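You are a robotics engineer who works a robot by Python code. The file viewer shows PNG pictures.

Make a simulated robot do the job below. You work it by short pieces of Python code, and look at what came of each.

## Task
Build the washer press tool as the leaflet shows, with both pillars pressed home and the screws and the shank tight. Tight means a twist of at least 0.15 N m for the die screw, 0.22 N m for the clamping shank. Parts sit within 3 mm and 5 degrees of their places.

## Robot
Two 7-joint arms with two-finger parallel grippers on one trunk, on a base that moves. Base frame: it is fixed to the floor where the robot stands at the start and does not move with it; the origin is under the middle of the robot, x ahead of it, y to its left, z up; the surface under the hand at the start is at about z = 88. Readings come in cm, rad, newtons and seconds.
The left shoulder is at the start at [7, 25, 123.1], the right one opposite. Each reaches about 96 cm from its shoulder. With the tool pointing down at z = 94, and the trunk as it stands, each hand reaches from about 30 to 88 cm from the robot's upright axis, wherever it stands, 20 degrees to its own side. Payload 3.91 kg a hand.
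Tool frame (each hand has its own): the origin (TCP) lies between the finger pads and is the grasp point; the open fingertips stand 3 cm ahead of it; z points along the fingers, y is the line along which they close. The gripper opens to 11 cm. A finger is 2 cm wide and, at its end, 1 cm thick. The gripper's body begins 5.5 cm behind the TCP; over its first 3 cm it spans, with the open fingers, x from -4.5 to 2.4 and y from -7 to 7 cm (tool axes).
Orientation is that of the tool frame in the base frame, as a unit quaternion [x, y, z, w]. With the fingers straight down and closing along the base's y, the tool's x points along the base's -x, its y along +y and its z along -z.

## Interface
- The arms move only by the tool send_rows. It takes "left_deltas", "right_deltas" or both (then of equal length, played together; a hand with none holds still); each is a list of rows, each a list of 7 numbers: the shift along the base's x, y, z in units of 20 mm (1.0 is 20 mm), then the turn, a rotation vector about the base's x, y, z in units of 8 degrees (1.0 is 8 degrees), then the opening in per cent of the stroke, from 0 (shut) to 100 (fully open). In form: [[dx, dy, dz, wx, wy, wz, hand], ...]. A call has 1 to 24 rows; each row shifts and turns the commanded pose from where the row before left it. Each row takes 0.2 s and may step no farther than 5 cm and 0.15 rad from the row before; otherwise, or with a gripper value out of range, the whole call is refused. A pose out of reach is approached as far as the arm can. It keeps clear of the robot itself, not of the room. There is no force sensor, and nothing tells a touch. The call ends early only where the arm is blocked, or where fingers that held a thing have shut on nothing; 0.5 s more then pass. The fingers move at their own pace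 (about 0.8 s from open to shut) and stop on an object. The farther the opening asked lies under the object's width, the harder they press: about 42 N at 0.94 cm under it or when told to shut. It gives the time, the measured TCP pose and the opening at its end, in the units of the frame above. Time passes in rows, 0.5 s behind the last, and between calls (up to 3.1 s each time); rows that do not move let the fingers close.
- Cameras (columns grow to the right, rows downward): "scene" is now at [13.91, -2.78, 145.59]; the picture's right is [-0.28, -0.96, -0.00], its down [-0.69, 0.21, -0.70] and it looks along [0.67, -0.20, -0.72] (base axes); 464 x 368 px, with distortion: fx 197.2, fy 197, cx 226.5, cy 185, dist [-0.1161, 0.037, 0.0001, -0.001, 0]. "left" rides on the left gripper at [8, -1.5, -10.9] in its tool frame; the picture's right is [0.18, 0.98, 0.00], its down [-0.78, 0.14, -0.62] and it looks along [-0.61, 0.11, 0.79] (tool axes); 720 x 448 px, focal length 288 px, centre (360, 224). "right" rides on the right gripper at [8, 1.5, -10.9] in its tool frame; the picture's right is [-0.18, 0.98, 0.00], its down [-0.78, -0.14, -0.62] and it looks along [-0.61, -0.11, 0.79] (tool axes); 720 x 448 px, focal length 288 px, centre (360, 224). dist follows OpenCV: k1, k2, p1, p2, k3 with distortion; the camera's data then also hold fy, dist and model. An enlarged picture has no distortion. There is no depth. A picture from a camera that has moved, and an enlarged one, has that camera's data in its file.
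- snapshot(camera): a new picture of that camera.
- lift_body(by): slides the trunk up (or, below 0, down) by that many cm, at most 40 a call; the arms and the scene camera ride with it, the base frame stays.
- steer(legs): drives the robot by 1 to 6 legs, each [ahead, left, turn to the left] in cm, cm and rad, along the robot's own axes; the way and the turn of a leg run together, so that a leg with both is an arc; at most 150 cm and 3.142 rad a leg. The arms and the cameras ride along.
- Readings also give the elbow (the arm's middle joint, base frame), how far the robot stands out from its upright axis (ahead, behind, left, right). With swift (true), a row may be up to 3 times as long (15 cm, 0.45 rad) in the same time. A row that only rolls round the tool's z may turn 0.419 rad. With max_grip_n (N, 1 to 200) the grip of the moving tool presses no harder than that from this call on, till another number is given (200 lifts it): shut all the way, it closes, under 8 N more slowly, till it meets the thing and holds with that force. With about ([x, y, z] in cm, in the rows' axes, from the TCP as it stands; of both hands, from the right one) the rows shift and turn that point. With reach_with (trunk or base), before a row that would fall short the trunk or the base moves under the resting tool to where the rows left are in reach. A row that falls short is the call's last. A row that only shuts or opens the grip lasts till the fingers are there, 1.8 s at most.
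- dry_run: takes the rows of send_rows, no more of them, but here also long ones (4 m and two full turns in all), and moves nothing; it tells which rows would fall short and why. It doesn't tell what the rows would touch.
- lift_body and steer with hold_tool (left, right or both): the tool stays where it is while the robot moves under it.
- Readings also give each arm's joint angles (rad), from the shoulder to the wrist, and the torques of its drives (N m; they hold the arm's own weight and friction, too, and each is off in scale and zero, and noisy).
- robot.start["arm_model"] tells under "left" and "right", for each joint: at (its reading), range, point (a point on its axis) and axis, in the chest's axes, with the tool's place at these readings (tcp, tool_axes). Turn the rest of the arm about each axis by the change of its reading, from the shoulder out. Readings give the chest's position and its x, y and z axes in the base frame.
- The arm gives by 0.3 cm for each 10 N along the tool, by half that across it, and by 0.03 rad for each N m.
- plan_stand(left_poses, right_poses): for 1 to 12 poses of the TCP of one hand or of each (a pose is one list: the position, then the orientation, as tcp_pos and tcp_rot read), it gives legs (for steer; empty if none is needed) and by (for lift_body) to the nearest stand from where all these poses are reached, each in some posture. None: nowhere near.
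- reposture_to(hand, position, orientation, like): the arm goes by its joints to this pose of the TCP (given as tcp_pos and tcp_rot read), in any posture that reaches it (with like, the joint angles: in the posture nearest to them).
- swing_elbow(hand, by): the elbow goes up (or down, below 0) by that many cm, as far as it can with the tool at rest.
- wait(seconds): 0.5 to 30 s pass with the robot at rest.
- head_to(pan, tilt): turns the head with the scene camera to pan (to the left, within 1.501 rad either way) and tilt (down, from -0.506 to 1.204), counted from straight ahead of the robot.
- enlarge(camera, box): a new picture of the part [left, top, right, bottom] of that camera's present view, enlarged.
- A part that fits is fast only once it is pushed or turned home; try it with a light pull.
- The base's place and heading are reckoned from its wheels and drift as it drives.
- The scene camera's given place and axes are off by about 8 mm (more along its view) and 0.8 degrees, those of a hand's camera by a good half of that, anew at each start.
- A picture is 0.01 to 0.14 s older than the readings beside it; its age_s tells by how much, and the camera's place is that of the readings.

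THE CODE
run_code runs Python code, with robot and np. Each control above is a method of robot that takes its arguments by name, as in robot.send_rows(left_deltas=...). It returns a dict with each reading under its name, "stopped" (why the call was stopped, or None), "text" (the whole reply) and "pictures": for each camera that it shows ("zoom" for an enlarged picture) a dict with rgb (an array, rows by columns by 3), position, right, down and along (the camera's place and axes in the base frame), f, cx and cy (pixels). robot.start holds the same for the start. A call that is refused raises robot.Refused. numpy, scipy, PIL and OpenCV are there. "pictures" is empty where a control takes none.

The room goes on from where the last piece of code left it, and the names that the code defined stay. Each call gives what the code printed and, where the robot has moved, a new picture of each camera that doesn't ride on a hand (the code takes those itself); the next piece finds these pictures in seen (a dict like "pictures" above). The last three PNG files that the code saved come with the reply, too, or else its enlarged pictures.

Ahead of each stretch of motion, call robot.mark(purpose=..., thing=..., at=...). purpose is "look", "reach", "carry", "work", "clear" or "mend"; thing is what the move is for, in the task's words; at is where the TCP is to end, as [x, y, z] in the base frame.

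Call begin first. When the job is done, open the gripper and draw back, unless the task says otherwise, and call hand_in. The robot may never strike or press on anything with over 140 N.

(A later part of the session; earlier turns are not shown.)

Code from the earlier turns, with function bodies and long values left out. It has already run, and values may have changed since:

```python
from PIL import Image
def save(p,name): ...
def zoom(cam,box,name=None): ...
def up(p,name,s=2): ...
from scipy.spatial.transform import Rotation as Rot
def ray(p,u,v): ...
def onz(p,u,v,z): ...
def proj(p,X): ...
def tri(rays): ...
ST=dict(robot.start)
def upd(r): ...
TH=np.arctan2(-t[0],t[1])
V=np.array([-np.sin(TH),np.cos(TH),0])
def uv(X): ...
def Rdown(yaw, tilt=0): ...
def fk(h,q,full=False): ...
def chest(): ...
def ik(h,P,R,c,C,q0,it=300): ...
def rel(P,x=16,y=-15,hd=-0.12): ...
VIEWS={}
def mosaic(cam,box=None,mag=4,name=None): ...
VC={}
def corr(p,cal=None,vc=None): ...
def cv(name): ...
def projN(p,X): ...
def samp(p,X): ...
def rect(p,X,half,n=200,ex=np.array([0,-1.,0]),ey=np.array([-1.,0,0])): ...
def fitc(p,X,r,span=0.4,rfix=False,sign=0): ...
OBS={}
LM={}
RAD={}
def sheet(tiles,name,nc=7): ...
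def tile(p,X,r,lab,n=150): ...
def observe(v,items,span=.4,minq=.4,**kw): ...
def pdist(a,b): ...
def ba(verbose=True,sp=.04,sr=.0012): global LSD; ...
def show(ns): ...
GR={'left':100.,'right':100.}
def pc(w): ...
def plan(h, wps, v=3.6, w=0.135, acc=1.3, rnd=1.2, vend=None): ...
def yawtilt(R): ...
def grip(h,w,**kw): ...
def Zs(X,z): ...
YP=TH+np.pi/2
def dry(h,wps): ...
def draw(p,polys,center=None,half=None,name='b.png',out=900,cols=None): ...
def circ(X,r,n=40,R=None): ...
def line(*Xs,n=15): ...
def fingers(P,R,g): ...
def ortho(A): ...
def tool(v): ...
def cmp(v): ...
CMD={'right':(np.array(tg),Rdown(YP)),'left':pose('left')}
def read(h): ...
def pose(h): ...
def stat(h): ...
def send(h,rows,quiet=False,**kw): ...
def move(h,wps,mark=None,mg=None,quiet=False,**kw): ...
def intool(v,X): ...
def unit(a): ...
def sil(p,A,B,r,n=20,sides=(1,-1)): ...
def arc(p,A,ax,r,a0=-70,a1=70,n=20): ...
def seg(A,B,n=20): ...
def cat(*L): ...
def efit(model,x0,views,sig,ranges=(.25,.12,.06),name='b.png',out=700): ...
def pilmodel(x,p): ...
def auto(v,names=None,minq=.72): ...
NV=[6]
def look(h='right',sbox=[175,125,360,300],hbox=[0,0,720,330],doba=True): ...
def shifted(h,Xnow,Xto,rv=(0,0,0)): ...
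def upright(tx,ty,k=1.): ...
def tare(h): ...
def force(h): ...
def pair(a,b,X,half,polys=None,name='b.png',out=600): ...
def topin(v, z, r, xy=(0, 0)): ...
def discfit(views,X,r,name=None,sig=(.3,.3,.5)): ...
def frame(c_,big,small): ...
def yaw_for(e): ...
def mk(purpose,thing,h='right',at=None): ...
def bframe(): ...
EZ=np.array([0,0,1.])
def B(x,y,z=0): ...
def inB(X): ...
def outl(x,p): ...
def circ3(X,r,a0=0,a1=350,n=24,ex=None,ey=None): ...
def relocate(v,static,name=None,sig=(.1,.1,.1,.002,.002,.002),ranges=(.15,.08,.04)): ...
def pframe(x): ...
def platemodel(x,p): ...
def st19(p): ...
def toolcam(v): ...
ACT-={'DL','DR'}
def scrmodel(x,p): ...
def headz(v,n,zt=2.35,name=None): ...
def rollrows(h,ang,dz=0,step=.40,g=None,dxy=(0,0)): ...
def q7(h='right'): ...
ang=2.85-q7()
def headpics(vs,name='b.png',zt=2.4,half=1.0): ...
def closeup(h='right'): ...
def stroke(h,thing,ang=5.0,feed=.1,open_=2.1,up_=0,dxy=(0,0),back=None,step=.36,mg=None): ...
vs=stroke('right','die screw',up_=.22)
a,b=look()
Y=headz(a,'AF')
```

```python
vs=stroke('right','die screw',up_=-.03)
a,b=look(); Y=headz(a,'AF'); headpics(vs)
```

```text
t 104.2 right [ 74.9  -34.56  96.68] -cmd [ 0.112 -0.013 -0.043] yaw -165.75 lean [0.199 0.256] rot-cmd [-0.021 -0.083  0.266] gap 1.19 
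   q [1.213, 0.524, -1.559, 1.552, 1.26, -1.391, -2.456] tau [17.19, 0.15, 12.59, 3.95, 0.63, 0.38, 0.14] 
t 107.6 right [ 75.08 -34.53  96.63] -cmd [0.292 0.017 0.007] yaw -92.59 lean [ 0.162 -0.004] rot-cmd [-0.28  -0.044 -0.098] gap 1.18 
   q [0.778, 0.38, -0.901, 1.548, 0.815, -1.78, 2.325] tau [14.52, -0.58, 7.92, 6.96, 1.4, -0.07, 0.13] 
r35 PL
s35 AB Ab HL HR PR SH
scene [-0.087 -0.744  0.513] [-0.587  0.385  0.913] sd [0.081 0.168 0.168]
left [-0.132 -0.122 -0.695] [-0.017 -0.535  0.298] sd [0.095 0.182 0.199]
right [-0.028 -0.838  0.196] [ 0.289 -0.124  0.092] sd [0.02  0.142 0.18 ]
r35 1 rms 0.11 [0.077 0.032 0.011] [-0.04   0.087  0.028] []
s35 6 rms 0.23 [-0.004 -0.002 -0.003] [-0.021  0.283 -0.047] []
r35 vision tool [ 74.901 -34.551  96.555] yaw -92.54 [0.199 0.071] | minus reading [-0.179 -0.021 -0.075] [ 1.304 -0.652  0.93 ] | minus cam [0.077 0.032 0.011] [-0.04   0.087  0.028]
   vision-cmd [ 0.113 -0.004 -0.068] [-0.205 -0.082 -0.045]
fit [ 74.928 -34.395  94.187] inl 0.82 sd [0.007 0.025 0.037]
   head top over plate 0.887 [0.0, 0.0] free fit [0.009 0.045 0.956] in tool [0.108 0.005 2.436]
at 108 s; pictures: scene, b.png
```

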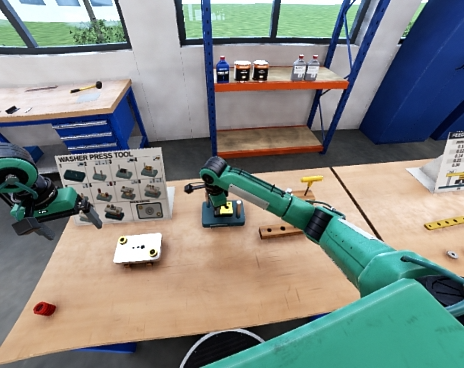

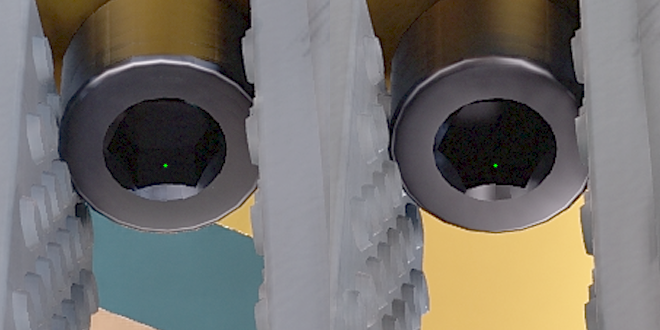

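```python
def regrip(h,thing,back=5.0,open_=2.1,up_=0,dxy=(0,0),**kw):
    mk('work',thing,h); send(h,[[0,0,0,0,0,0,pc(open_)]]+rollrows(h,-back,up_,.41,open_,dxy)+[[0,0,0,0,0,0,0]],**kw); return closeup(h)
def turn(h,parts,pitch=.125,lim=.28,step=.33):
    vs=[]
    for an in parts:
        send(h,rollrows(h,an,-pitch*an/6.283,step)); vs.append(closeup(h))
        if abs(ST[h+'_joint torques'][6])>lim or ST['stopped']: break
    return vs
vs=[regrip('right','die screw',up_=.02)]+turn('right',[3.0,1.0,1.0])
a,b=look(); Y=headz(a,'AF'); headpics(vs)
```

```text
t 111.8 right [ 74.86 -34.5   96.48] -cmd [ 0.072  0.047 -0.163] yaw -165.86 lean [0.185 0.37 ] rot-cmd [ 0.093 -0.069  0.152] gap 1.2 
   q [1.218, 0.522, -1.566, 1.55, 1.265, -1.388, -2.452] tau [17.75, -1.11, 12.49, 2.95, 0.65, 0.32, 0.02] 
t 114.4 right [ 75.06 -34.4   96.39] -cmd [ 0.272  0.147 -0.193] yaw 22.26 lean [ 0.269 -0.181] rot-cmd [-0.458 -0.152  0.163] gap 1.2 
   q [0.986, 0.483, -1.229, 1.546, 1.051, -1.592, 0.461] tau [16.19, 1.73, 10.8, 5.04, 0.7, -0.58, -0.02] 
t 115.7 right [ 75.02 -34.45  96.42] -cmd [ 0.232  0.097 -0.143] yaw -35.38 lean [0.144 0.074] rot-cmd [-0.202 -0.026 -0.186] gap 1.2 
   q [0.888, 0.445, -1.079, 1.546, 0.953, -1.677, 1.408] tau [15.12, 0.15, 10.51, 6.22, 1.22, -0.41, 0.12] 
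t 117.1 right [ 74.88 -34.44  96.39] -cmd [ 0.092  0.107 -0.153] yaw -92.43 lean [0.093 0.565] rot-cmd [0.289 0.024 0.064] gap 1.16 
   q [0.785, 0.386, -0.913, 1.546, 0.833, -1.768, 2.327] tau [16.2, 1.0, 8.52, 6.42, 0.55, -0.33, 0.14] 
r40 PL
s40 AB Ab HL HR PR SH
scene [-0.083 -0.745  0.518] [-0.587  0.384  0.917] sd [0.081 0.168 0.168]
left [-0.138 -0.12  -0.694] [-0.018 -0.535  0.303] sd [0.095 0.182 0.198]
right [-0.027 -0.843  0.198] [ 0.285 -0.127  0.094] sd [0.02  0.142 0.18 ]
r40 1 rms 0.08 [ 0.01   0.041 -0.039] [-0.084  0.106  0.09 ] []
s40 6 rms 0.18 [-0.005  0.01   0.006] [0.093 0.103 0.104] []
r40 vision tool [ 74.932 -34.527  96.417] yaw -92.31 [-0.028  0.394] | minus reading [ 0.052 -0.087  0.027] [-2.992  2.093  2.03 ] | minus cam [ 0.01   0.041 -0.039] [-0.084  0.106  0.09 ]
   vision-cmd [ 0.144  0.021 -0.127] [0.117 0.144 0.18 ]
fit [ 74.951 -34.466  94.083] inl 0.82 sd [0.007 0.026 0.039]
   head top over plate 0.872 [0.018, 0.018] free fit [ 0.032 -0.022  0.852] in tool [0.063 0.002 2.314]
at 117 s; pictures: scene, b.png
```

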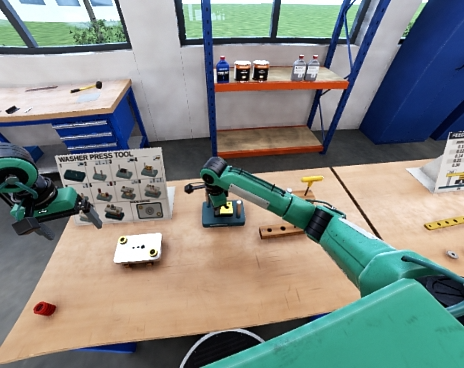

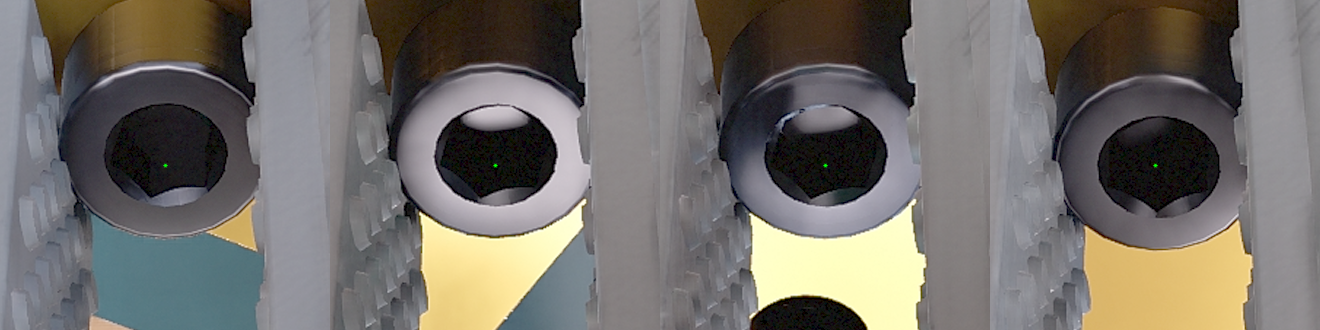

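```python
ACT.discard('AF')
X=discfit(['r24'],LM['S2'],.63,sig=(.3,.3,.02)); X1=discfit(['r24'],LM['S1'],.63,sig=(.3,.3,.02)); cmp('r24'); print(X,LM['S2'])
G=np.array([54.036,-69.688,95.173])+Zs(X-X1,0)+[-.02,-.05,.02]; print(G)
P=CMD['right'][0]
wps=[(Zs(P,99),),(Zs(B(-1.5,-9),100),Rdown(np.radians(-60)),2.8),(Zs(G,99.6),Rdown(YP)),(G,None,2.4)]
dry('right',wps)
mk('clear','die screw'); r=grip('right',2.3,quiet=True)
r=move('right',wps,('reach','die screw'),rnd=1.0,vend=.6,w=.145)
a,b=look(); print(intool(a,LM['S2'])); up(VIEWS[a],'a.png',.35)
P,R=tool(a); X=discfit([a],LM['S2'],.63,sig=(.3,.3,.02)); print(intool(a,X))
```

```text
fit [ 52.683 -73.786  92.686] inl 0.87 sd [0.004 0.005 0.017]
fit [ 53.994 -69.515  92.672] inl 0.88 sd [0.006 0.011 0.017]
r24 vision tool [ 54.004 -69.329  95.076] yaw 73.29 [-0.313  0.247] | minus reading [ 0.034 -0.039 -0.074] [ 1.887 -1.34   2.212] | minus cam [ 0.018 -0.035 -0.015] [-0.033 -0.017  0.001]
[ 52.683 -73.786  92.686] [ 52.69  -73.808  92.664]
[ 52.705 -74.009  95.193]
every row is in reach
t 124.4 right [ 52.83 -74.03  95.18] -cmd [ 0.125 -0.021 -0.013] yaw 73.42 lean [0.412 0.022] rot-cmd [ 0.021 -0.412  0.214] gap 2.57 
   q [0.609, 1.459, -1.096, 1.81, 1.346, -1.121, -1.023] tau [7.38, 23.19, 11.44, 1.68, 0.03, 0.09, 0.17] 
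r41 S2
s41 AB Ab As HR K1 K2 PL PR S2 SH
scene [-0.074 -0.745  0.519] [-0.587  0.377  0.913] sd [0.079 0.168 0.168]
left [-0.14  -0.122 -0.699] [-0.017 -0.53   0.298] sd [0.094 0.182 0.198]
right [-0.028 -0.842  0.196] [ 0.284 -0.122  0.088] sd [0.02  0.142 0.18 ]
r41 1 rms 0.17 [-0.02   0.008 -0.001] [0.008 0.02  0.001] []
s41 10 rms 0.19 [ 0.    -0.004  0.001] [0.014 0.095 0.081] []
r41 vision tool [ 52.817 -73.93   95.138] yaw 73.50 [ 0.248 -0.053] | minus reading [-0.013  0.1   -0.042] [-1.315  2.876  1.467] | minus cam [-0.02   0.008 -0.001] [0.008 0.02  0.001]
   vision-cmd [ 0.112  0.079 -0.055] [-0.054 -0.248  0.298]
[-0.077  0.159  2.476]
fit [ 52.683 -73.824  92.652] inl 1.00 sd [0.006 0.011 0.017]
[-0.063  0.169  2.485]
at 124 s; pictures: scene, a.png
```

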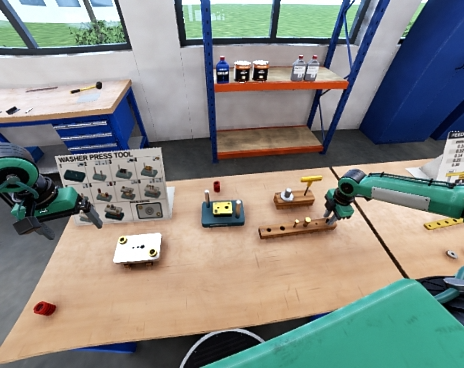

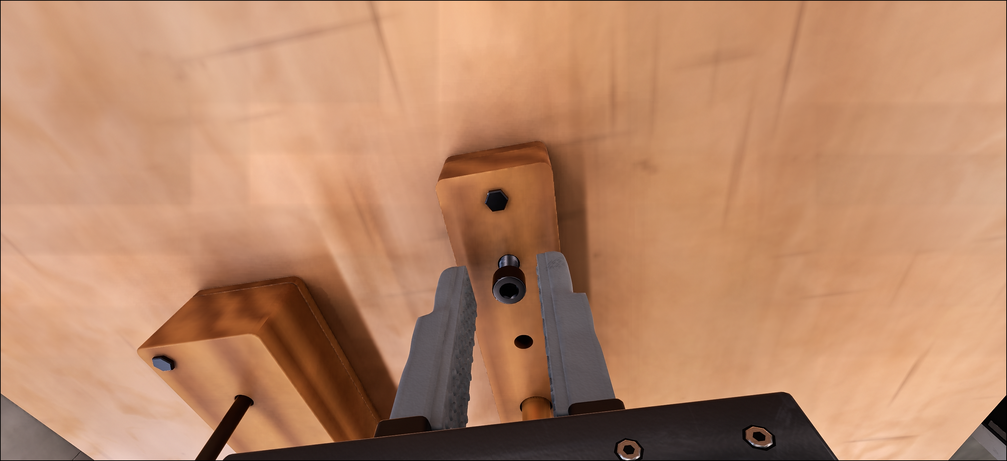

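```python
d=X-tool(a)[0]; d[2]=-.04
mk('reach','die screw',at=CMD['right'][0]+d)
r=send('right',[list(d/2)+[0,0,0,pc(2.0)],[0,0,0,0,0,0,0]]); ACT.discard('S2')
P=CMD['right'][0]; YW=np.radians(195)
wps=[(Zs(P,103.2),),(Zs(B(8,3),102),Rdown(np.radians(180))),(Zs(LM['AB']-[.07,.1,0],100.35),Rdown(YW))]
dry('right',wps)
r=move('right',wps,('carry','die screw'),rnd=1.0,vend=.6)
a,b=look(); up(VIEWS[a],'a.png',.35); P,R=tool(a)
x=efit(scrmodel,list(P+R.apply([0,0,6.42]))+[0,0,.387,4.0],[a,b],[1,1,1,.05,.05,.01,.05],ranges=(.2,.12,.08,.05),out=450)
ax=unit(np.array([x[3],x[4],1])); print('tip-hole',x[:3]-LM['AB'],'in tool',intool(a,x[:3]),intool(a,x[:3]+x[6]*ax))
```

```text
t 125.1 right [ 52.59 -73.84  95.23] -cmd [0.018 0.063 0.077] yaw 73.58 lean [0.275 0.206] rot-cmd [ 0.205 -0.276  0.374] gap 1.14 
   q [0.607, 1.461, -1.098, 1.817, 1.346, -1.119, -1.018] tau [6.64, 24.5, 11.44, 1.44, 0.18, 0.03, 0.03] 
every row is in reach
t 130.8 right [ 76.56 -40.64 100.48] -cmd [0.102 0.293 0.13 ] yaw -164.71 lean [-0.03   0.227] rot-cmd [0.227 0.03  0.288] gap 1.14 
   q [1.098, 0.604, -1.274, 1.545, 1.187, -1.566, -2.642] tau [17.14, 3.82, 13.18, 4.01, 0.12, 0.11, 0.05] 
r42 A4 AB Ab As PL SH
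s42 A2 AB Ab As HL K1 K2 PL PR SH
scene [-0.064 -0.739  0.535] [-0.583  0.381  0.918] sd [0.077 0.168 0.167]
left [-0.158 -0.126 -0.69 ] [-0.019 -0.534  0.302] sd [0.094 0.181 0.198]
right [-0.03  -0.851  0.189] [ 0.287 -0.135  0.086] sd [0.019 0.142 0.18 ]
r42 6 rms 0.23 [0.036 0.119 0.031] [ 0.52  -0.707  0.699] []
s42 10 rms 0.20 [0.003 0.001 0.005] [ 0.062  0.029 -0.032] []
r42 vision tool [ 76.478 -40.823 100.396] yaw -164.73 [0.124 0.281] | minus reading [-0.082 -0.183 -0.084] [ 0.946 -2.699 -0.409] | minus cam [0.036 0.119 0.031] [ 0.52  -0.707  0.699]
   vision-cmd [0.02  0.11  0.046] [ 0.281 -0.125  0.265]
fit [ 76.51  -40.867  93.949  -0.007   0.009   0.396   3.974] inl 0.99 sd [0.007 0.002 0.012 0.005 0.001 0.002 0.03 ]
tip-hole [-0.02  -0.015  0.728] in tool [-0.002  0.077  6.446] [-0.004  0.018  2.473]
at 131 s; pictures: scene, a.png, b.png
```

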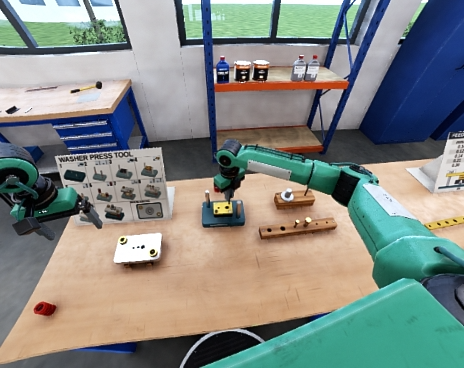

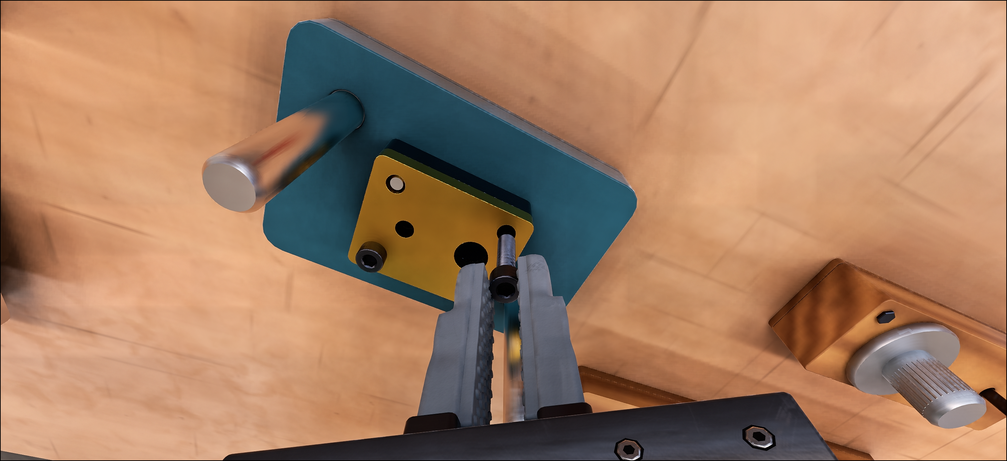

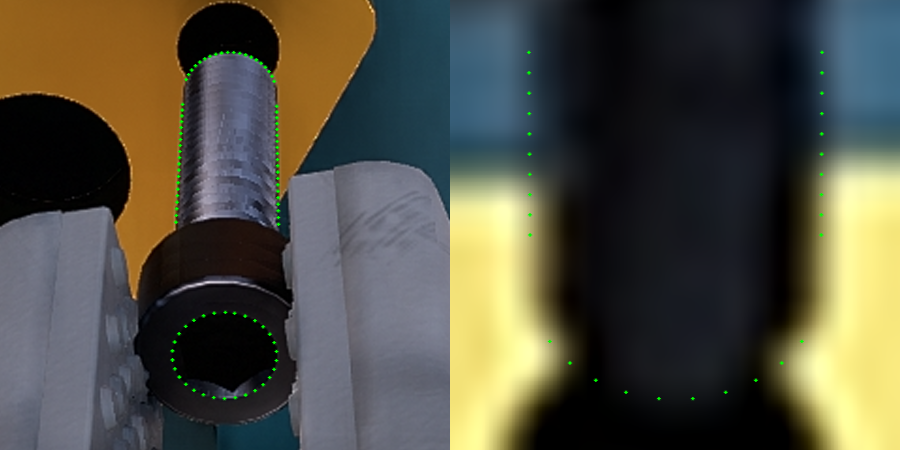

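```python
tare('right')
P=CMD['right'][0]+[.01,.01,0]
r=move('right',[(P+[0,0,-1.35],)],('carry','die screw'),v=.45,acc=.4); F=force('right')
lag=read('right')[0][2]-CMD['right'][0][2]
if lag<.35 and F[2]>-6:
    r=move('right',[(CMD['right'][0]+[0,0,-2.22],)],('carry','die screw'),v=.5,acc=.4); F=force('right')
    lag=read('right')[0][2]-CMD['right'][0][2]
    if lag<.45:
        mk('work','die screw'); r=send('right',rollrows('right',5.2,-.1,.36)); F=force('right')
ACT.discard('AB')
a,b=look(); Y=headz(a,'AB'); pair(a,b,LM['AB']+[0,0,.8],3,[circ(LM['AB'],.44),circ(Y,.63)],out=400)
```

```text
t 132.2 right [ 76.55 -40.8   99.02] -cmd [0.082 0.123 0.02 ] yaw -164.71 lean [-0.03   0.227] rot-cmd [0.227 0.03  0.288] gap 1.14 
   q [1.082, 0.597, -1.283, 1.527, 1.173, -1.545, -2.649] tau [17.06, 3.75, 12.04, 2.94, 0.08, 0.18, -0.01] 
   force on the world [ 0.669 -0.145 -2.522] dtau [-0.08 -0.07 -1.14 -1.07 -0.04  0.07 -0.06]
t 133.7 right [ 76.52 -40.87  97.08] -cmd [0.052 0.053 0.3  ] yaw -164.71 lean [0.083 0.242] rot-cmd [ 0.242 -0.084  0.288] gap 1.14 
   q [1.059, 0.588, -1.292, 1.501, 1.154, -1.513, -2.662] tau [14.91, 1.98, 8.74, 3.31, 0.61, 0.12, 0.0] 
   force on the world [-1.481  1.938 -7.727] dtau [-2.23 -1.84 -4.44 -0.7   0.49  0.01 -0.05]
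t 137.3 right [ 76.58 -40.81  97.04] -cmd [0.112 0.113 0.36 ] yaw -102.25 lean [-0.161  0.017] rot-cmd [0.018 0.161 0.687] gap 1.14 
   q [0.602, 0.215, -0.435, 1.496, 0.445, -1.958, 2.108] tau [12.8, -0.16, 3.79, 6.29, 0.39, 0.18, 0.09] 
   force on the world [-1.475  6.163 -6.069] dtau [-4.34 -3.98 -9.39  2.28  0.27  0.07  0.04]
r43 A2 A4 Ab As
s43 A2 Ab As HL HR K2 PL PR SH
scene [-0.046 -0.733  0.548] [-0.588  0.366  0.921] sd [0.077 0.168 0.167]
left [-0.16  -0.128 -0.685] [-0.014 -0.518  0.305] sd [0.094 0.181 0.198]
right [-0.036 -0.865  0.203] [ 0.281 -0.13   0.079] sd [0.018 0.141 0.18 ]
r43 4 rms 2.67 [-0.1   -0.003  0.081] [0.015 0.422 2.441] [('A2', 4.8), ('A4', 4.7)]
s43 9 rms 0.28 [ 0.015 -0.006 -0.007] [ 0.105 -0.155 -0.23 ] []
r43 vision tool [ 76.492 -40.841  96.993] yaw -102.11 [-0.327  0.036] | minus reading [-0.088 -0.031 -0.047] [0.333 2.888 2.448] | minus cam [-0.1   -0.003  0.081] [0.015 0.422 2.441]
   vision-cmd [0.024 0.082 0.313] [0.038 0.326 0.827]
fit [ 76.424 -40.931  94.274] inl 0.65 sd [0.013 0.028 0.045]
   head top over plate 1.251 [0.038, 0.038] free fit [-0.115 -0.079  1.079] in tool [0.008 0.025 2.548]
at 137 s; pictures: scene, b.png
```

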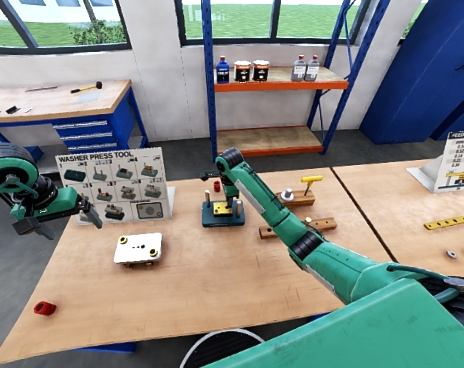

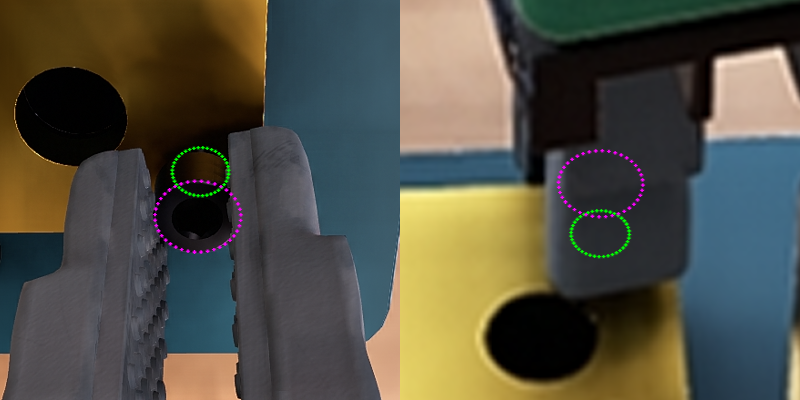

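```python
for n in('A2','A4'): OBS.pop(('r43',n)); ACT.discard(n)
print(ST['right_elbow'])
vs=stroke('right','die screw',up_=.24); print(ST['right_elbow'])
if ST['right_elbow'][2]>101.5 and not ST['stopped']:
    vs+=stroke('right','die screw'); print(ST['right_elbow'])
a,b=look(); Y=headz(a,'AB'); headpics(vs)
```

```text
[42.73, -51.01, 104.18]
t 141.4 right [ 76.54 -40.92  96.85] -cmd [ 0.072  0.003 -0.07 ] yaw -176.10 lean [-0.118  0.111] rot-cmd [0.111 0.118 0.358] gap 1.17 
   q [1.049, 0.585, -1.278, 1.503, 1.143, -1.525, -2.468] tau [17.88, 1.38, 12.12, 4.08, 0.28, 0.4, 0.12] 
t 144.9 right [ 76.51 -41.04  96.8 ] -cmd [ 0.042 -0.117 -0.02 ] yaw -103.07 lean [-0.161  0.018] rot-cmd [ 0.018  0.161 -0.136] gap 1.17 
   q [0.602, 0.223, -0.443, 1.499, 0.456, -1.955, 2.129] tau [14.86, -0.87, 4.8, 8.12, 0.66, -0.15, -0.01] 
[42.56, -51.3, 103.8]
t 149.0 right [ 76.47 -41.02  96.76] -cmd [ 0.002 -0.097 -0.06 ] yaw -175.76 lean [0.11  0.119] rot-cmd [ 0.118 -0.111  0.701] gap 1.18 
   q [1.049, 0.585, -1.279, 1.503, 1.141, -1.524, -2.471] tau [16.95, 3.0, 11.84, 3.98, 0.08, 0.09, 0.09] 
t 152.4 right [ 76.62 -40.9   96.73] -cmd [0.152 0.023 0.01 ] yaw -102.75 lean [-0.251 -0.054] rot-cmd [-0.053  0.251  0.186] gap 1.18 
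   q [0.606, 0.23, -0.457, 1.496, 0.464, -1.946, 2.131] tau [15.83, -0.22, 5.16, 7.69, 0.61, 0.1, 0.06] 
[42.95, -51.51, 103.93]
r48 Ab As
s48 Ab As HL HR K2 PL PR SH
scene [-0.055 -0.726  0.554] [-0.585  0.369  0.916] sd [0.077 0.168 0.167]
left [-0.155 -0.135 -0.675] [-0.016 -0.52   0.3  ] sd [0.094 0.181 0.198]
right [-0.042 -0.866  0.212] [ 0.288 -0.126  0.079] sd [0.018 0.141 0.18 ]
r48 2 rms 1.13 [-0.073 -0.018 -0.011] [0.135 0.032 0.71 ] []
s48 8 rms 0.23 [ 0.012 -0.003 -0.004] [ 0.116 -0.038 -0.026] []
r48 vision tool [ 76.516 -40.895  96.739] yaw -102.63 [-0.291 -0.019] | minus reading [-0.104  0.005  0.009] [0.62  0.713 2.051] | minus cam [-0.073 -0.018 -0.011] [0.135 0.032 0.71 ]
   vision-cmd [0.048 0.028 0.019] [-0.018  0.291  0.304]
fit [ 76.47  -40.886  94.158] inl 0.80 sd [0.01  0.023 0.036]
   head top over plate 1.062 [0.026, 0.026] free fit [-0.073 -0.036  0.971] in tool [0.059 0.003 2.49 ]
at 152 s; pictures: scene, b.png
```

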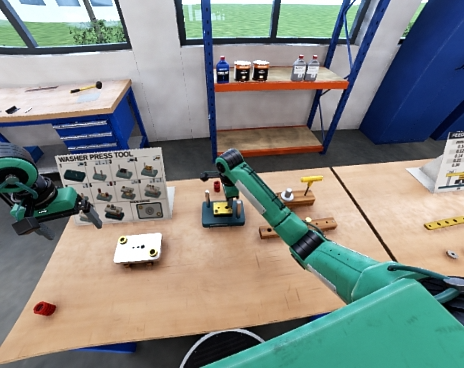

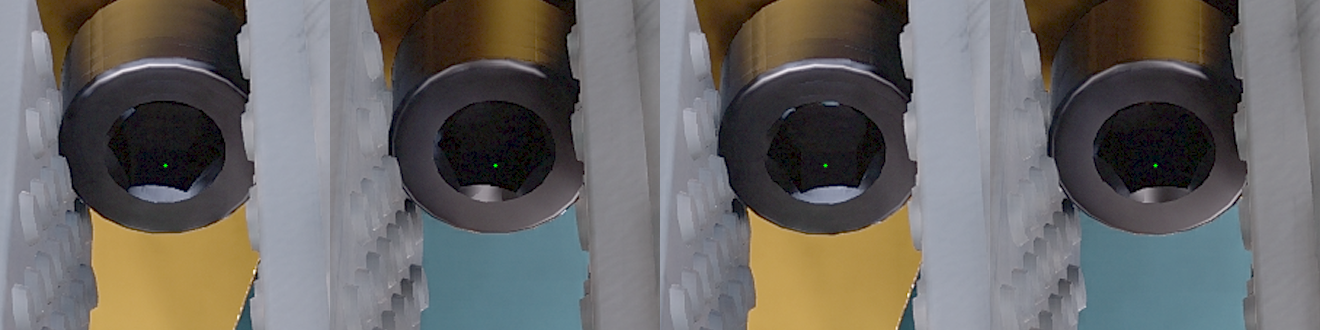

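```python
vs=stroke('right','die screw')
if abs(ST['right_joint torques'][6])<.25 and not ST['stopped']:
    vs+=stroke('right','die screw',up_=.04,feed=.09)
a,b=look(); Y=headz(a,'AB'); headpics(vs)
```

```text
t 156.5 right [ 76.62 -40.86  96.74] -cmd [0.152 0.063 0.02 ] yaw -175.41 lean [-0.11  -0.119] rot-cmd [-0.118  0.111  1.045] gap 1.17 
   q [1.063, 0.586, -1.304, 1.497, 1.154, -1.511, -2.47] tau [17.23, 2.59, 11.68, 4.66, 0.13, 0.02, 0.0] 
t 159.9 right [ 76.49 -40.81  96.62] -cmd [ 0.022  0.113 -0.   ] yaw -102.18 lean [-0.25  -0.055] rot-cmd [-0.053  0.251  0.759] gap 1.17 
   q [0.614, 0.244, -0.48, 1.491, 0.492, -1.936, 2.142] tau [15.21, -1.3, 4.35, 6.96, 0.22, 0.16, 0.08] 
t 164.1 right [ 76.51 -40.9   96.55] -cmd [ 0.042  0.023 -0.11 ] yaw -175.53 lean [-0.115 -0.004] rot-cmd [-0.004  0.115  0.93 ] gap 1.15 
   q [1.061, 0.585, -1.306, 1.497, 1.154, -1.508, -2.47] tau [17.24, 1.45, 11.98, 4.38, 0.41, 0.22, 0.04] 
t 167.5 right [ 76.54 -40.72  96.51] -cmd [ 0.072  0.203 -0.06 ] yaw -102.09 lean [-0.106 -0.233] rot-cmd [-0.232  0.108  0.848] gap 1.15 
   q [0.614, 0.253, -0.49, 1.492, 0.497, -1.927, 2.145] tau [15.23, -0.49, 5.53, 7.4, 0.44, 0.24, 0.17] 
r53 Ab As
s53 Ab As HL HR K2 PL PR SH
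scene [-0.054 -0.729  0.552] [-0.586  0.37   0.919] sd [0.077 0.168 0.167]
left [-0.158 -0.133 -0.678] [-0.015 -0.521  0.302] sd [0.094 0.181 0.198]
right [-0.038 -0.865  0.209] [ 0.286 -0.126  0.081] sd [0.018 0.141 0.18 ]
r53 2 rms 0.72 [ 0.061  0.01  -0.013] [ 0.045 -0.105  0.387] []
s53 8 rms 0.22 [ 0.007 -0.005 -0.003] [ 0.063 -0.077 -0.219] []
r53 vision tool [ 76.484 -40.896  96.428] yaw -102.04 [-0.168 -0.314] | minus reading [-0.056 -0.176 -0.082] [-1.416  1.09   0.953] | minus cam [ 0.061  0.01  -0.013] [ 0.045 -0.105  0.387]
   vision-cmd [ 0.016  0.027 -0.142] [-0.313  0.171  0.903]
fit [ 76.429 -40.939  93.861] inl 0.80 sd [0.012 0.027 0.041]
   head top over plate 0.847 [0.034, 0.034] free fit [-0.11  -0.089  0.669] in tool [0.077 0.016 2.388]
at 167 s; pictures: scene, b.png
```

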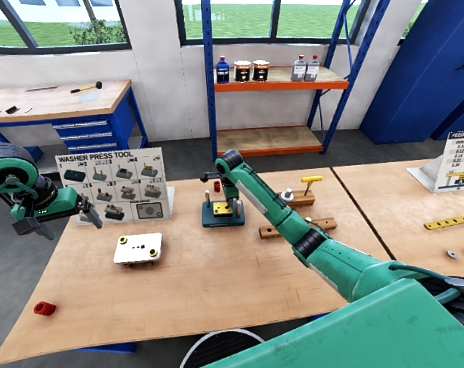

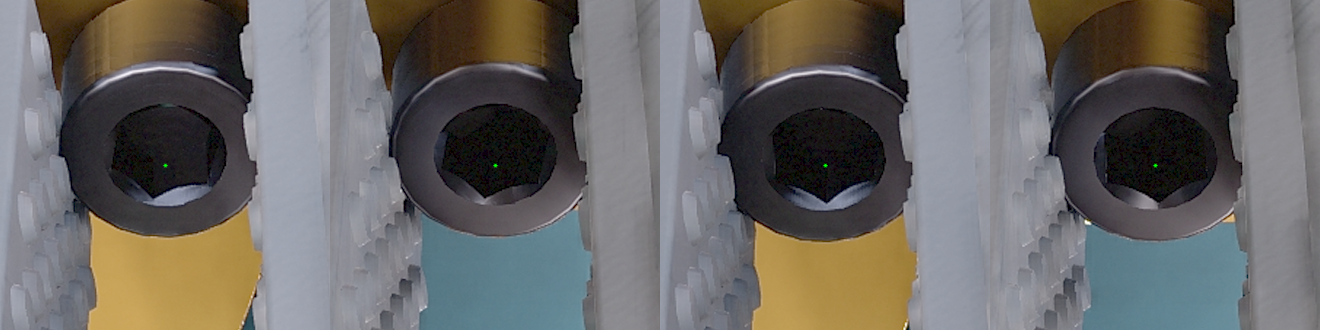

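```python
print(tri([ray(cv('s1'),1430,233),ray(cv('r1'),320,631),ray(cv('r24'),173/.35,334/.35),ray(cv('r41'),243/.35,402/.35)]))
KH=tri([ray(cv('s1'),1430,233),ray(cv('r1'),320,631),ray(cv('r24'),173/.35,334/.35),ray(cv('r41'),243/.35,402/.35)])[0]
def shaft(x,p): A=Zs(x,KH[2]); ax=unit(np.array([x[2],x[3],1])); return sil(p,A+.7*ax,A+3.0*ax,x[4])
x=efit(shaft,[KH[0],KH[1],0,0,.3],['s1','r1','r24','r41'],[1,1,.1,.1,.1],out=300,name='a.png')
Image.fromarray(np.hstack([draw(cv(v),[KH],Zs(KH,98),8,name=None,out=600)['rgb'] for v in('s1','r1')])).save('b.png')
im=np.hstack([draw(cv(v),[KH],Zs(KH,94),2.2,name=None,out=450)['rgb'] for v in('r24','r1','r41')]); Image.fromarray((255*(im/255.)**.45).astype(np.uint8)).save('c.png')
```

```text
(array([ 67.282, -73.691,  92.491]), [0.065, 0.045, 0.054, 0.046])
fit [ 67.365 -73.637  -0.002  -0.002   0.339] inl 0.78 sd [0.012 0.005 0.006 0.002 0.001]
at 167 s; pictures: a.png, b.png, c.png
```

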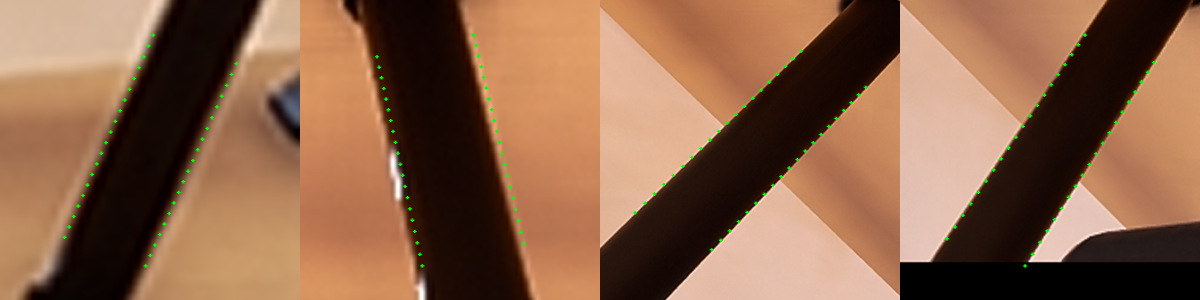

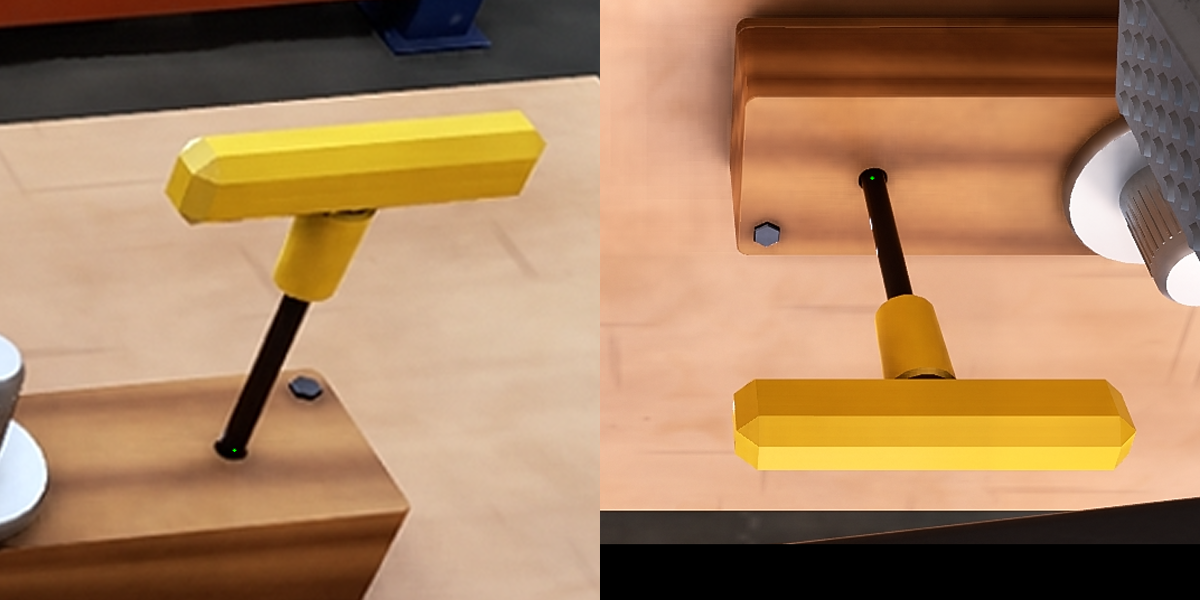

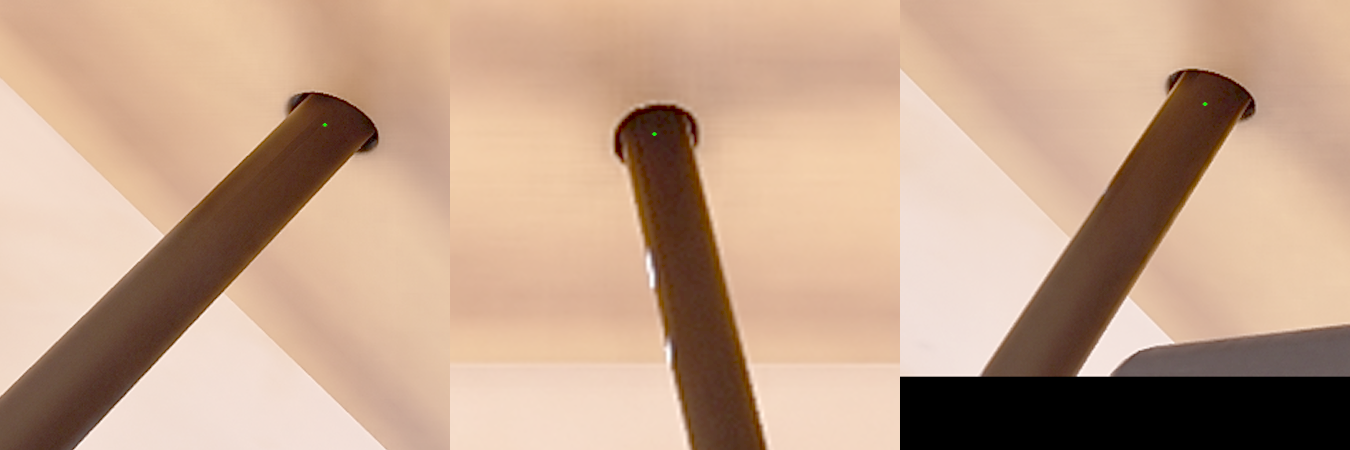

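```python
KX=Zs(x,KH[2]); W_=[]
for v in ['s1','r1','r24','r41','s17','s22']:
    y=efit(shaft,x,[v],[.1,.1,.02,.02,.1],ranges=(.1,.05),name=None); d=cv(v)['position']-KX; az=np.degrees(np.arctan2(d[1],d[0])-TH); W_.append((az,y[4])); print(v,'az from U %.1f mod60 %.1f r %.3f'%(az,az%60,y[4]))
def handle(x,p):
    e=np.array([np.cos(x[3]),np.sin(x[3]),0]); f_=np.cross(EZ,e)  # f_ toward the robot
    C=np.array(x[:3]); L=x[4]; a_,b_,c_,d_=x[5:9]
    S=[seg(C-3.5*e+s*f_+t*EZ,C+3.5*e+s*f_+t*EZ) for s,t in [(-a_,0),(a_,0),(b_,-c_),(b_,-d_)]]
    return cat(*S)
q1=draw(cv('s1'),[KH],Zs(KH,98),8,name=None,out=600); q2=draw(cv('r1'),[KH],Zs(KH,98),8,name=None,out=600)
for nm,p1,p2 in [('top back L',(201,137),(1115-600,470)),('top front L',(219,158),(1114-600,446)),('side up L',(215,186),(1113-600,416)),('side low L',(198,222),(1106-600,380)),('top back R',(520,110),(758-600,470)),('top front R',(535,130),(758-600,446)),('side low R',(523,193),(757-600,380))]:
    X,e_=tri([ray(q1,*p1),ray(q2,*p2)]); print(nm,uv(X-Zs(KX,0)),e_)
```

```text
fit [ 67.369 -73.635  -0.002  -0.002   0.326] inl 1.00 sd [0.057 0.083 0.012 0.017 0.004]
s1 az from U 141.1 mod60 21.1 r 0.326
fit [ 67.365 -73.684  -0.001   0.001   0.335] inl 1.00 sd [0.1   0.007 0.02  0.003 0.003]
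r1 az from U 195.9 mod60 15.9 r 0.335
fit [ 67.364 -73.631  -0.002  -0.001   0.338] inl 1.00 sd [0.098 0.02  0.019 0.004 0.002]
r24 az from U -151.7 mod60 28.3 r 0.338
fit [ 67.368 -73.642  -0.003  -0.001   0.342] inl 1.00 sd [0.092 0.04  0.018 0.008 0.002]
r41 az from U -139.6 mod60 40.4 r 0.342
fit [ 67.373 -73.632   0.     -0.      0.324] inl 1.00 sd [0.057 0.083 0.012 0.017 0.004]
s17 az from U 141.1 mod60 21.1 r 0.324
fit [ 67.381 -73.627  -0.004  -0.003   0.323] inl 1.00 sd [0.057 0.084 0.013 0.017 0.005]
s22 az from U 140.8 mod60 20.8 r 0.323
top back L [  0.475   4.216 103.428] [0.004, 0.004]
top front L [ -0.281   4.055 103.341] [0.017, 0.017]
side up L [ -0.642   4.126 102.742] [0.012, 0.012]
side low L [ -0.717   4.253 101.651] [0.002, 0.002]
top back R [  0.344  -4.208 103.493] [0.004, 0.004]
top front R [ -0.405  -4.237 103.42 ] [0.004, 0.004]
side low R [ -1.056  -4.19  101.927] [0.005, 0.005]
at 167 s; pictures: none, as the robot has not moved
```

```python
G=Zs(KX,102.2)-[.05,.08,0]; P=CMD['right'][0]
wps=[(Zs(P,105),None,3.0),(Zs(G,107.8),Rdown(YP),3.8),(G,)]
dry('right',wps)
mk('clear','die screw'); r=grip('right',2.3,quiet=True)
r=move('right',wps,('reach','hex key'),rnd=1.0,vend=.6,w=.145)
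for n,m in(('QF','AF'),('QB','AB')): LM[n]=LM[m]+[0,0,.83]; RAD[n]=.36
a,b=look(); print(intool(a,Zs(KX,102.3))); up(VIEWS[a],'a.png',.35)
```

```text
every row is in reach
t 175.4 right [ 67.31 -73.66 102.12] -cmd [-0.005  0.057 -0.08 ] yaw 74.15 lean [ 0.16  -0.022] rot-cmd [-0.024 -0.16   0.947] gap 3.65 
   q [0.876, 1.152, -0.984, 1.515, 1.309, -1.491, -1.119] tau [12.48, 17.81, 12.75, 2.82, 0.12, 0.12, 0.07] 
r54 K1 K2
s54 Ab As HL HR K1 K2 PL PR SH
scene [-0.081 -0.738  0.547] [-0.593  0.393  0.929] sd [0.075 0.168 0.167]
left [-0.148 -0.124 -0.666] [-0.018 -0.54   0.317] sd [0.093 0.181 0.198]
right [-0.034 -0.864  0.212] [ 0.294 -0.144  0.096] sd [0.018 0.141 0.18 ]
r54 2 rms 0.28 [ 0.081  0.001 -0.06 ] [-0.357 -0.477 -0.259] []
s54 9 rms 0.37 [ 0.011 -0.016 -0.006] [ 0.031  0.004 -0.167] []
r54 vision tool [ 67.273 -73.682 102.244] yaw 74.20 [ 0.096 -0.024] | minus reading [-0.037 -0.022  0.124] [-0.038  1.12   0.871] | minus cam [ 0.081  0.001 -0.06 ] [-0.357 -0.477 -0.259]
   vision-cmd [-0.043  0.035  0.044] [-0.025 -0.096  0.997]
[-0.069 -0.077 -0.056]
at 175 s; pictures: scene, a.png
```

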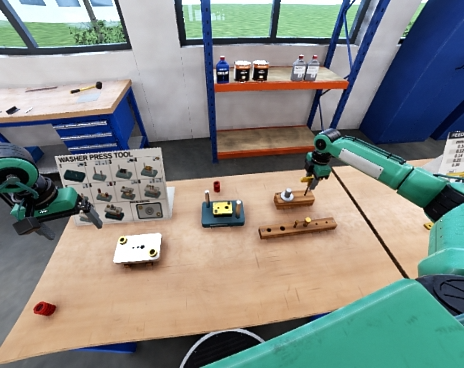

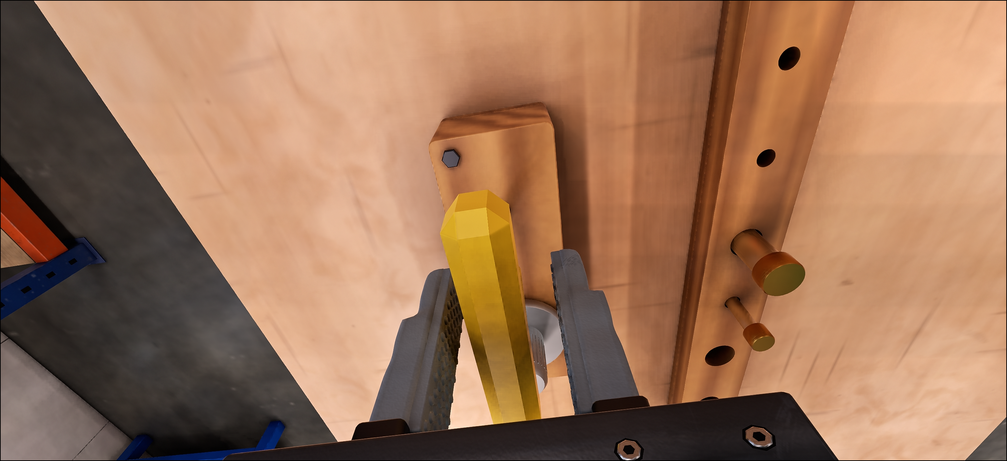

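```python
P,R=tool(a); d=Zs(KX,101.75)-1.1*V-P
Pn=CMD['right'][0]+d; Rn=Rot.from_euler('z',-np.radians(.95))*CMD['right'][1]
mk('reach','hex key',at=Pn)
r=send('right',plan('right',[(Pn,Rn,2.6)],v=.8,acc=.6)+[[0,0,0,0,0,0,0]]); KEYCMD=CMD['right']; tare('right')
a,b=look(); KEYV=a; print(intool(a,KX)); up(VIEWS[a],'a.png',.35)
# hex angles of the two sockets
for v in ('c39','c52'): VC[v]=VC['r40' if v=='c39' else 'r53'].copy()
ims=[]
for v,n in(('c39','QF'),('r42','QF'),('c52','QB'),('r53','QF')): ims.append(rect(cv(v),LM[n],.8,321,np.array([1.,0,0]),np.array([0,-1.,0])))
Image.fromarray((255*(np.hstack(ims)/255.)**.45).astype(np.uint8)).save('b.png')
```

```text
t 176.8 right [ 67.09 -74.8  101.62] -cmd [-0.    -0.075 -0.086] yaw 73.17 lean [-0.045  0.252] rot-cmd [0.253 0.043 0.912] gap 1.71 
   q [0.867, 1.155, -0.983, 1.489, 1.314, -1.478, -1.134] tau [11.86, 16.5, 12.34, 1.59, -0.06, -0.03, 0.1] 
r55 K1 K2
s55 Ab As HL HR K1 K2 PL PR SH
scene [-0.077 -0.738  0.548] [-0.593  0.39   0.927] sd [0.073 0.168 0.167]
left [-0.15  -0.126 -0.668] [-0.017 -0.537  0.313] sd [0.093 0.181 0.198]
right [-0.035 -0.864  0.212] [ 0.294 -0.141  0.092] sd [0.018 0.141 0.18 ]
r55 2 rms 0.19 [-0.025  0.005 -0.003] [-0.099  0.089  0.136] []
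s55 9 rms 0.31 [ 0.002 -0.005  0.001] [ 0.188 -0.183 -0.259] []
r55 vision tool [ 67.056 -74.669 101.674] yaw 73.35 [-0.049  0.226] | minus reading [-0.034  0.131  0.054] [-0.463  0.056  3.193] | minus cam [-0.025  0.005 -0.003] [-0.099  0.089  0.136]
   vision-cmd [-0.034  0.056 -0.032] [0.226 0.046 1.095]
[-1.045 -0.018  9.186]
at 177 s; pictures: scene, a.png, b.png
```

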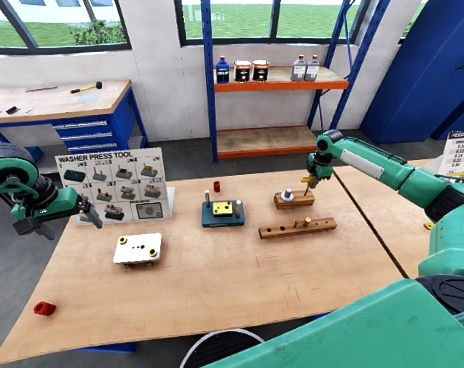

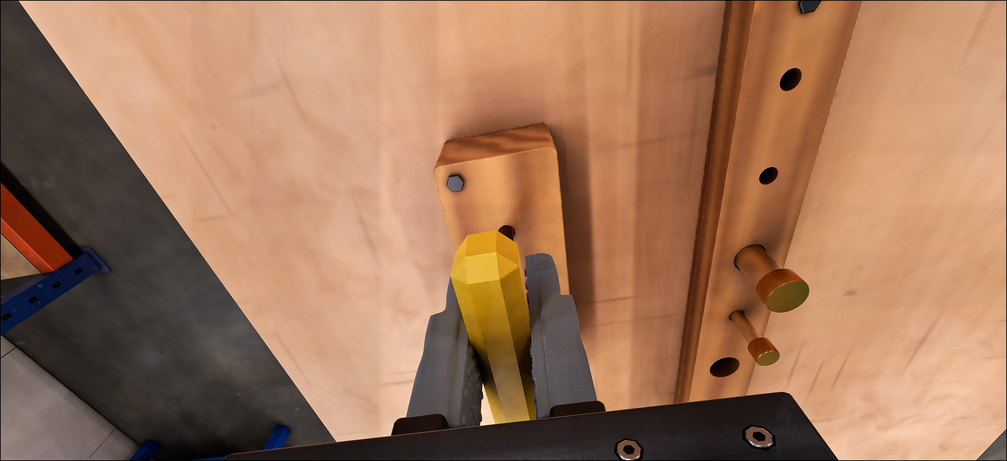

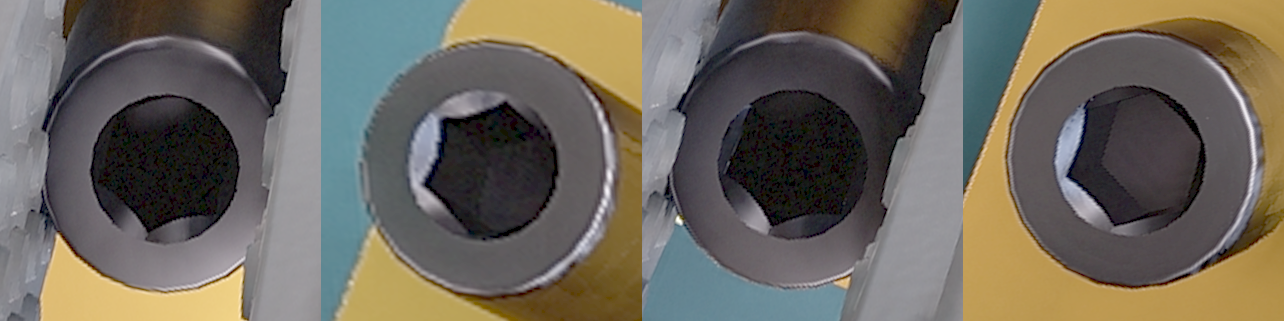

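```python
P=CMD['right'][0]; Rk=Rdown(np.radians(68-1.0)); KIN=np.array([-1.05,-.02,13.2])
G=Zs(LM['QB']-Rk.apply(KIN)-[.03,.08,0],108.2)
wps=[(Zs(P,112),),(Zs(P+12*V,112),),(Zs(G,110),Rk),(G,)]
dry('right',wps)
r=move('right',wps,('carry','hex key'),rnd=1.2,vend=.6)
a,b=look(); up(VIEWS[a],'a.png',.35); c_=closeup(); VC[c_]=VC[a].copy()
im=np.hstack([draw(cv(v),[LM['QB']],LM['QB']+[0,0,1],1.6,name=None,out=600)['rgb'] for v in(c_,b)]); Image.fromarray((255*(im/255.)**.5).astype(np.uint8)).save('b.png')
```

```text
every row is in reach
t 181.2 right [ 76.24 -41.73 107.99] -cmd [ 0.159  0.159 -0.21 ] yaw 68.14 lean [-0.031 -0.159] rot-cmd [-0.159  0.032  1.143] gap 1.71 
   q [1.101, 0.609, -1.093, 1.621, 1.189, -1.768, -0.426] tau [17.43, 3.83, 12.97, 3.79, 0.13, 0.16, 0.05] 
r56 Ab As PR
s56 Ab As HR K1 K2 PL PR SH
scene [-0.081 -0.735  0.549] [-0.59   0.395  0.927] sd [0.071 0.167 0.167]
left [-0.153 -0.132 -0.669] [-0.022 -0.541  0.313] sd [0.093 0.181 0.198]
right [-0.031 -0.864  0.21 ] [ 0.287 -0.144  0.092] sd [0.017 0.141 0.18 ]
r56 3 rms 0.42 [ 0.086 -0.009  0.012] [ 0.638 -0.434  0.182] []
s56 8 rms 0.16 [ 0.008 -0.005 -0.004] [ 0.175 -0.071 -0.165] []
r56 vision tool [ 76.128 -41.736 108.018] yaw 68.11 [ 0.146 -0.068] | minus reading [-0.112 -0.006  0.028] [ 1.593 -3.086 -0.498] | minus cam [ 0.086 -0.009  0.012] [ 0.638 -0.434  0.182]
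   vision-cmd [ 0.047  0.153 -0.182] [-0.069 -0.145  1.114]
at 181 s; pictures: scene, a.png, b.png
```

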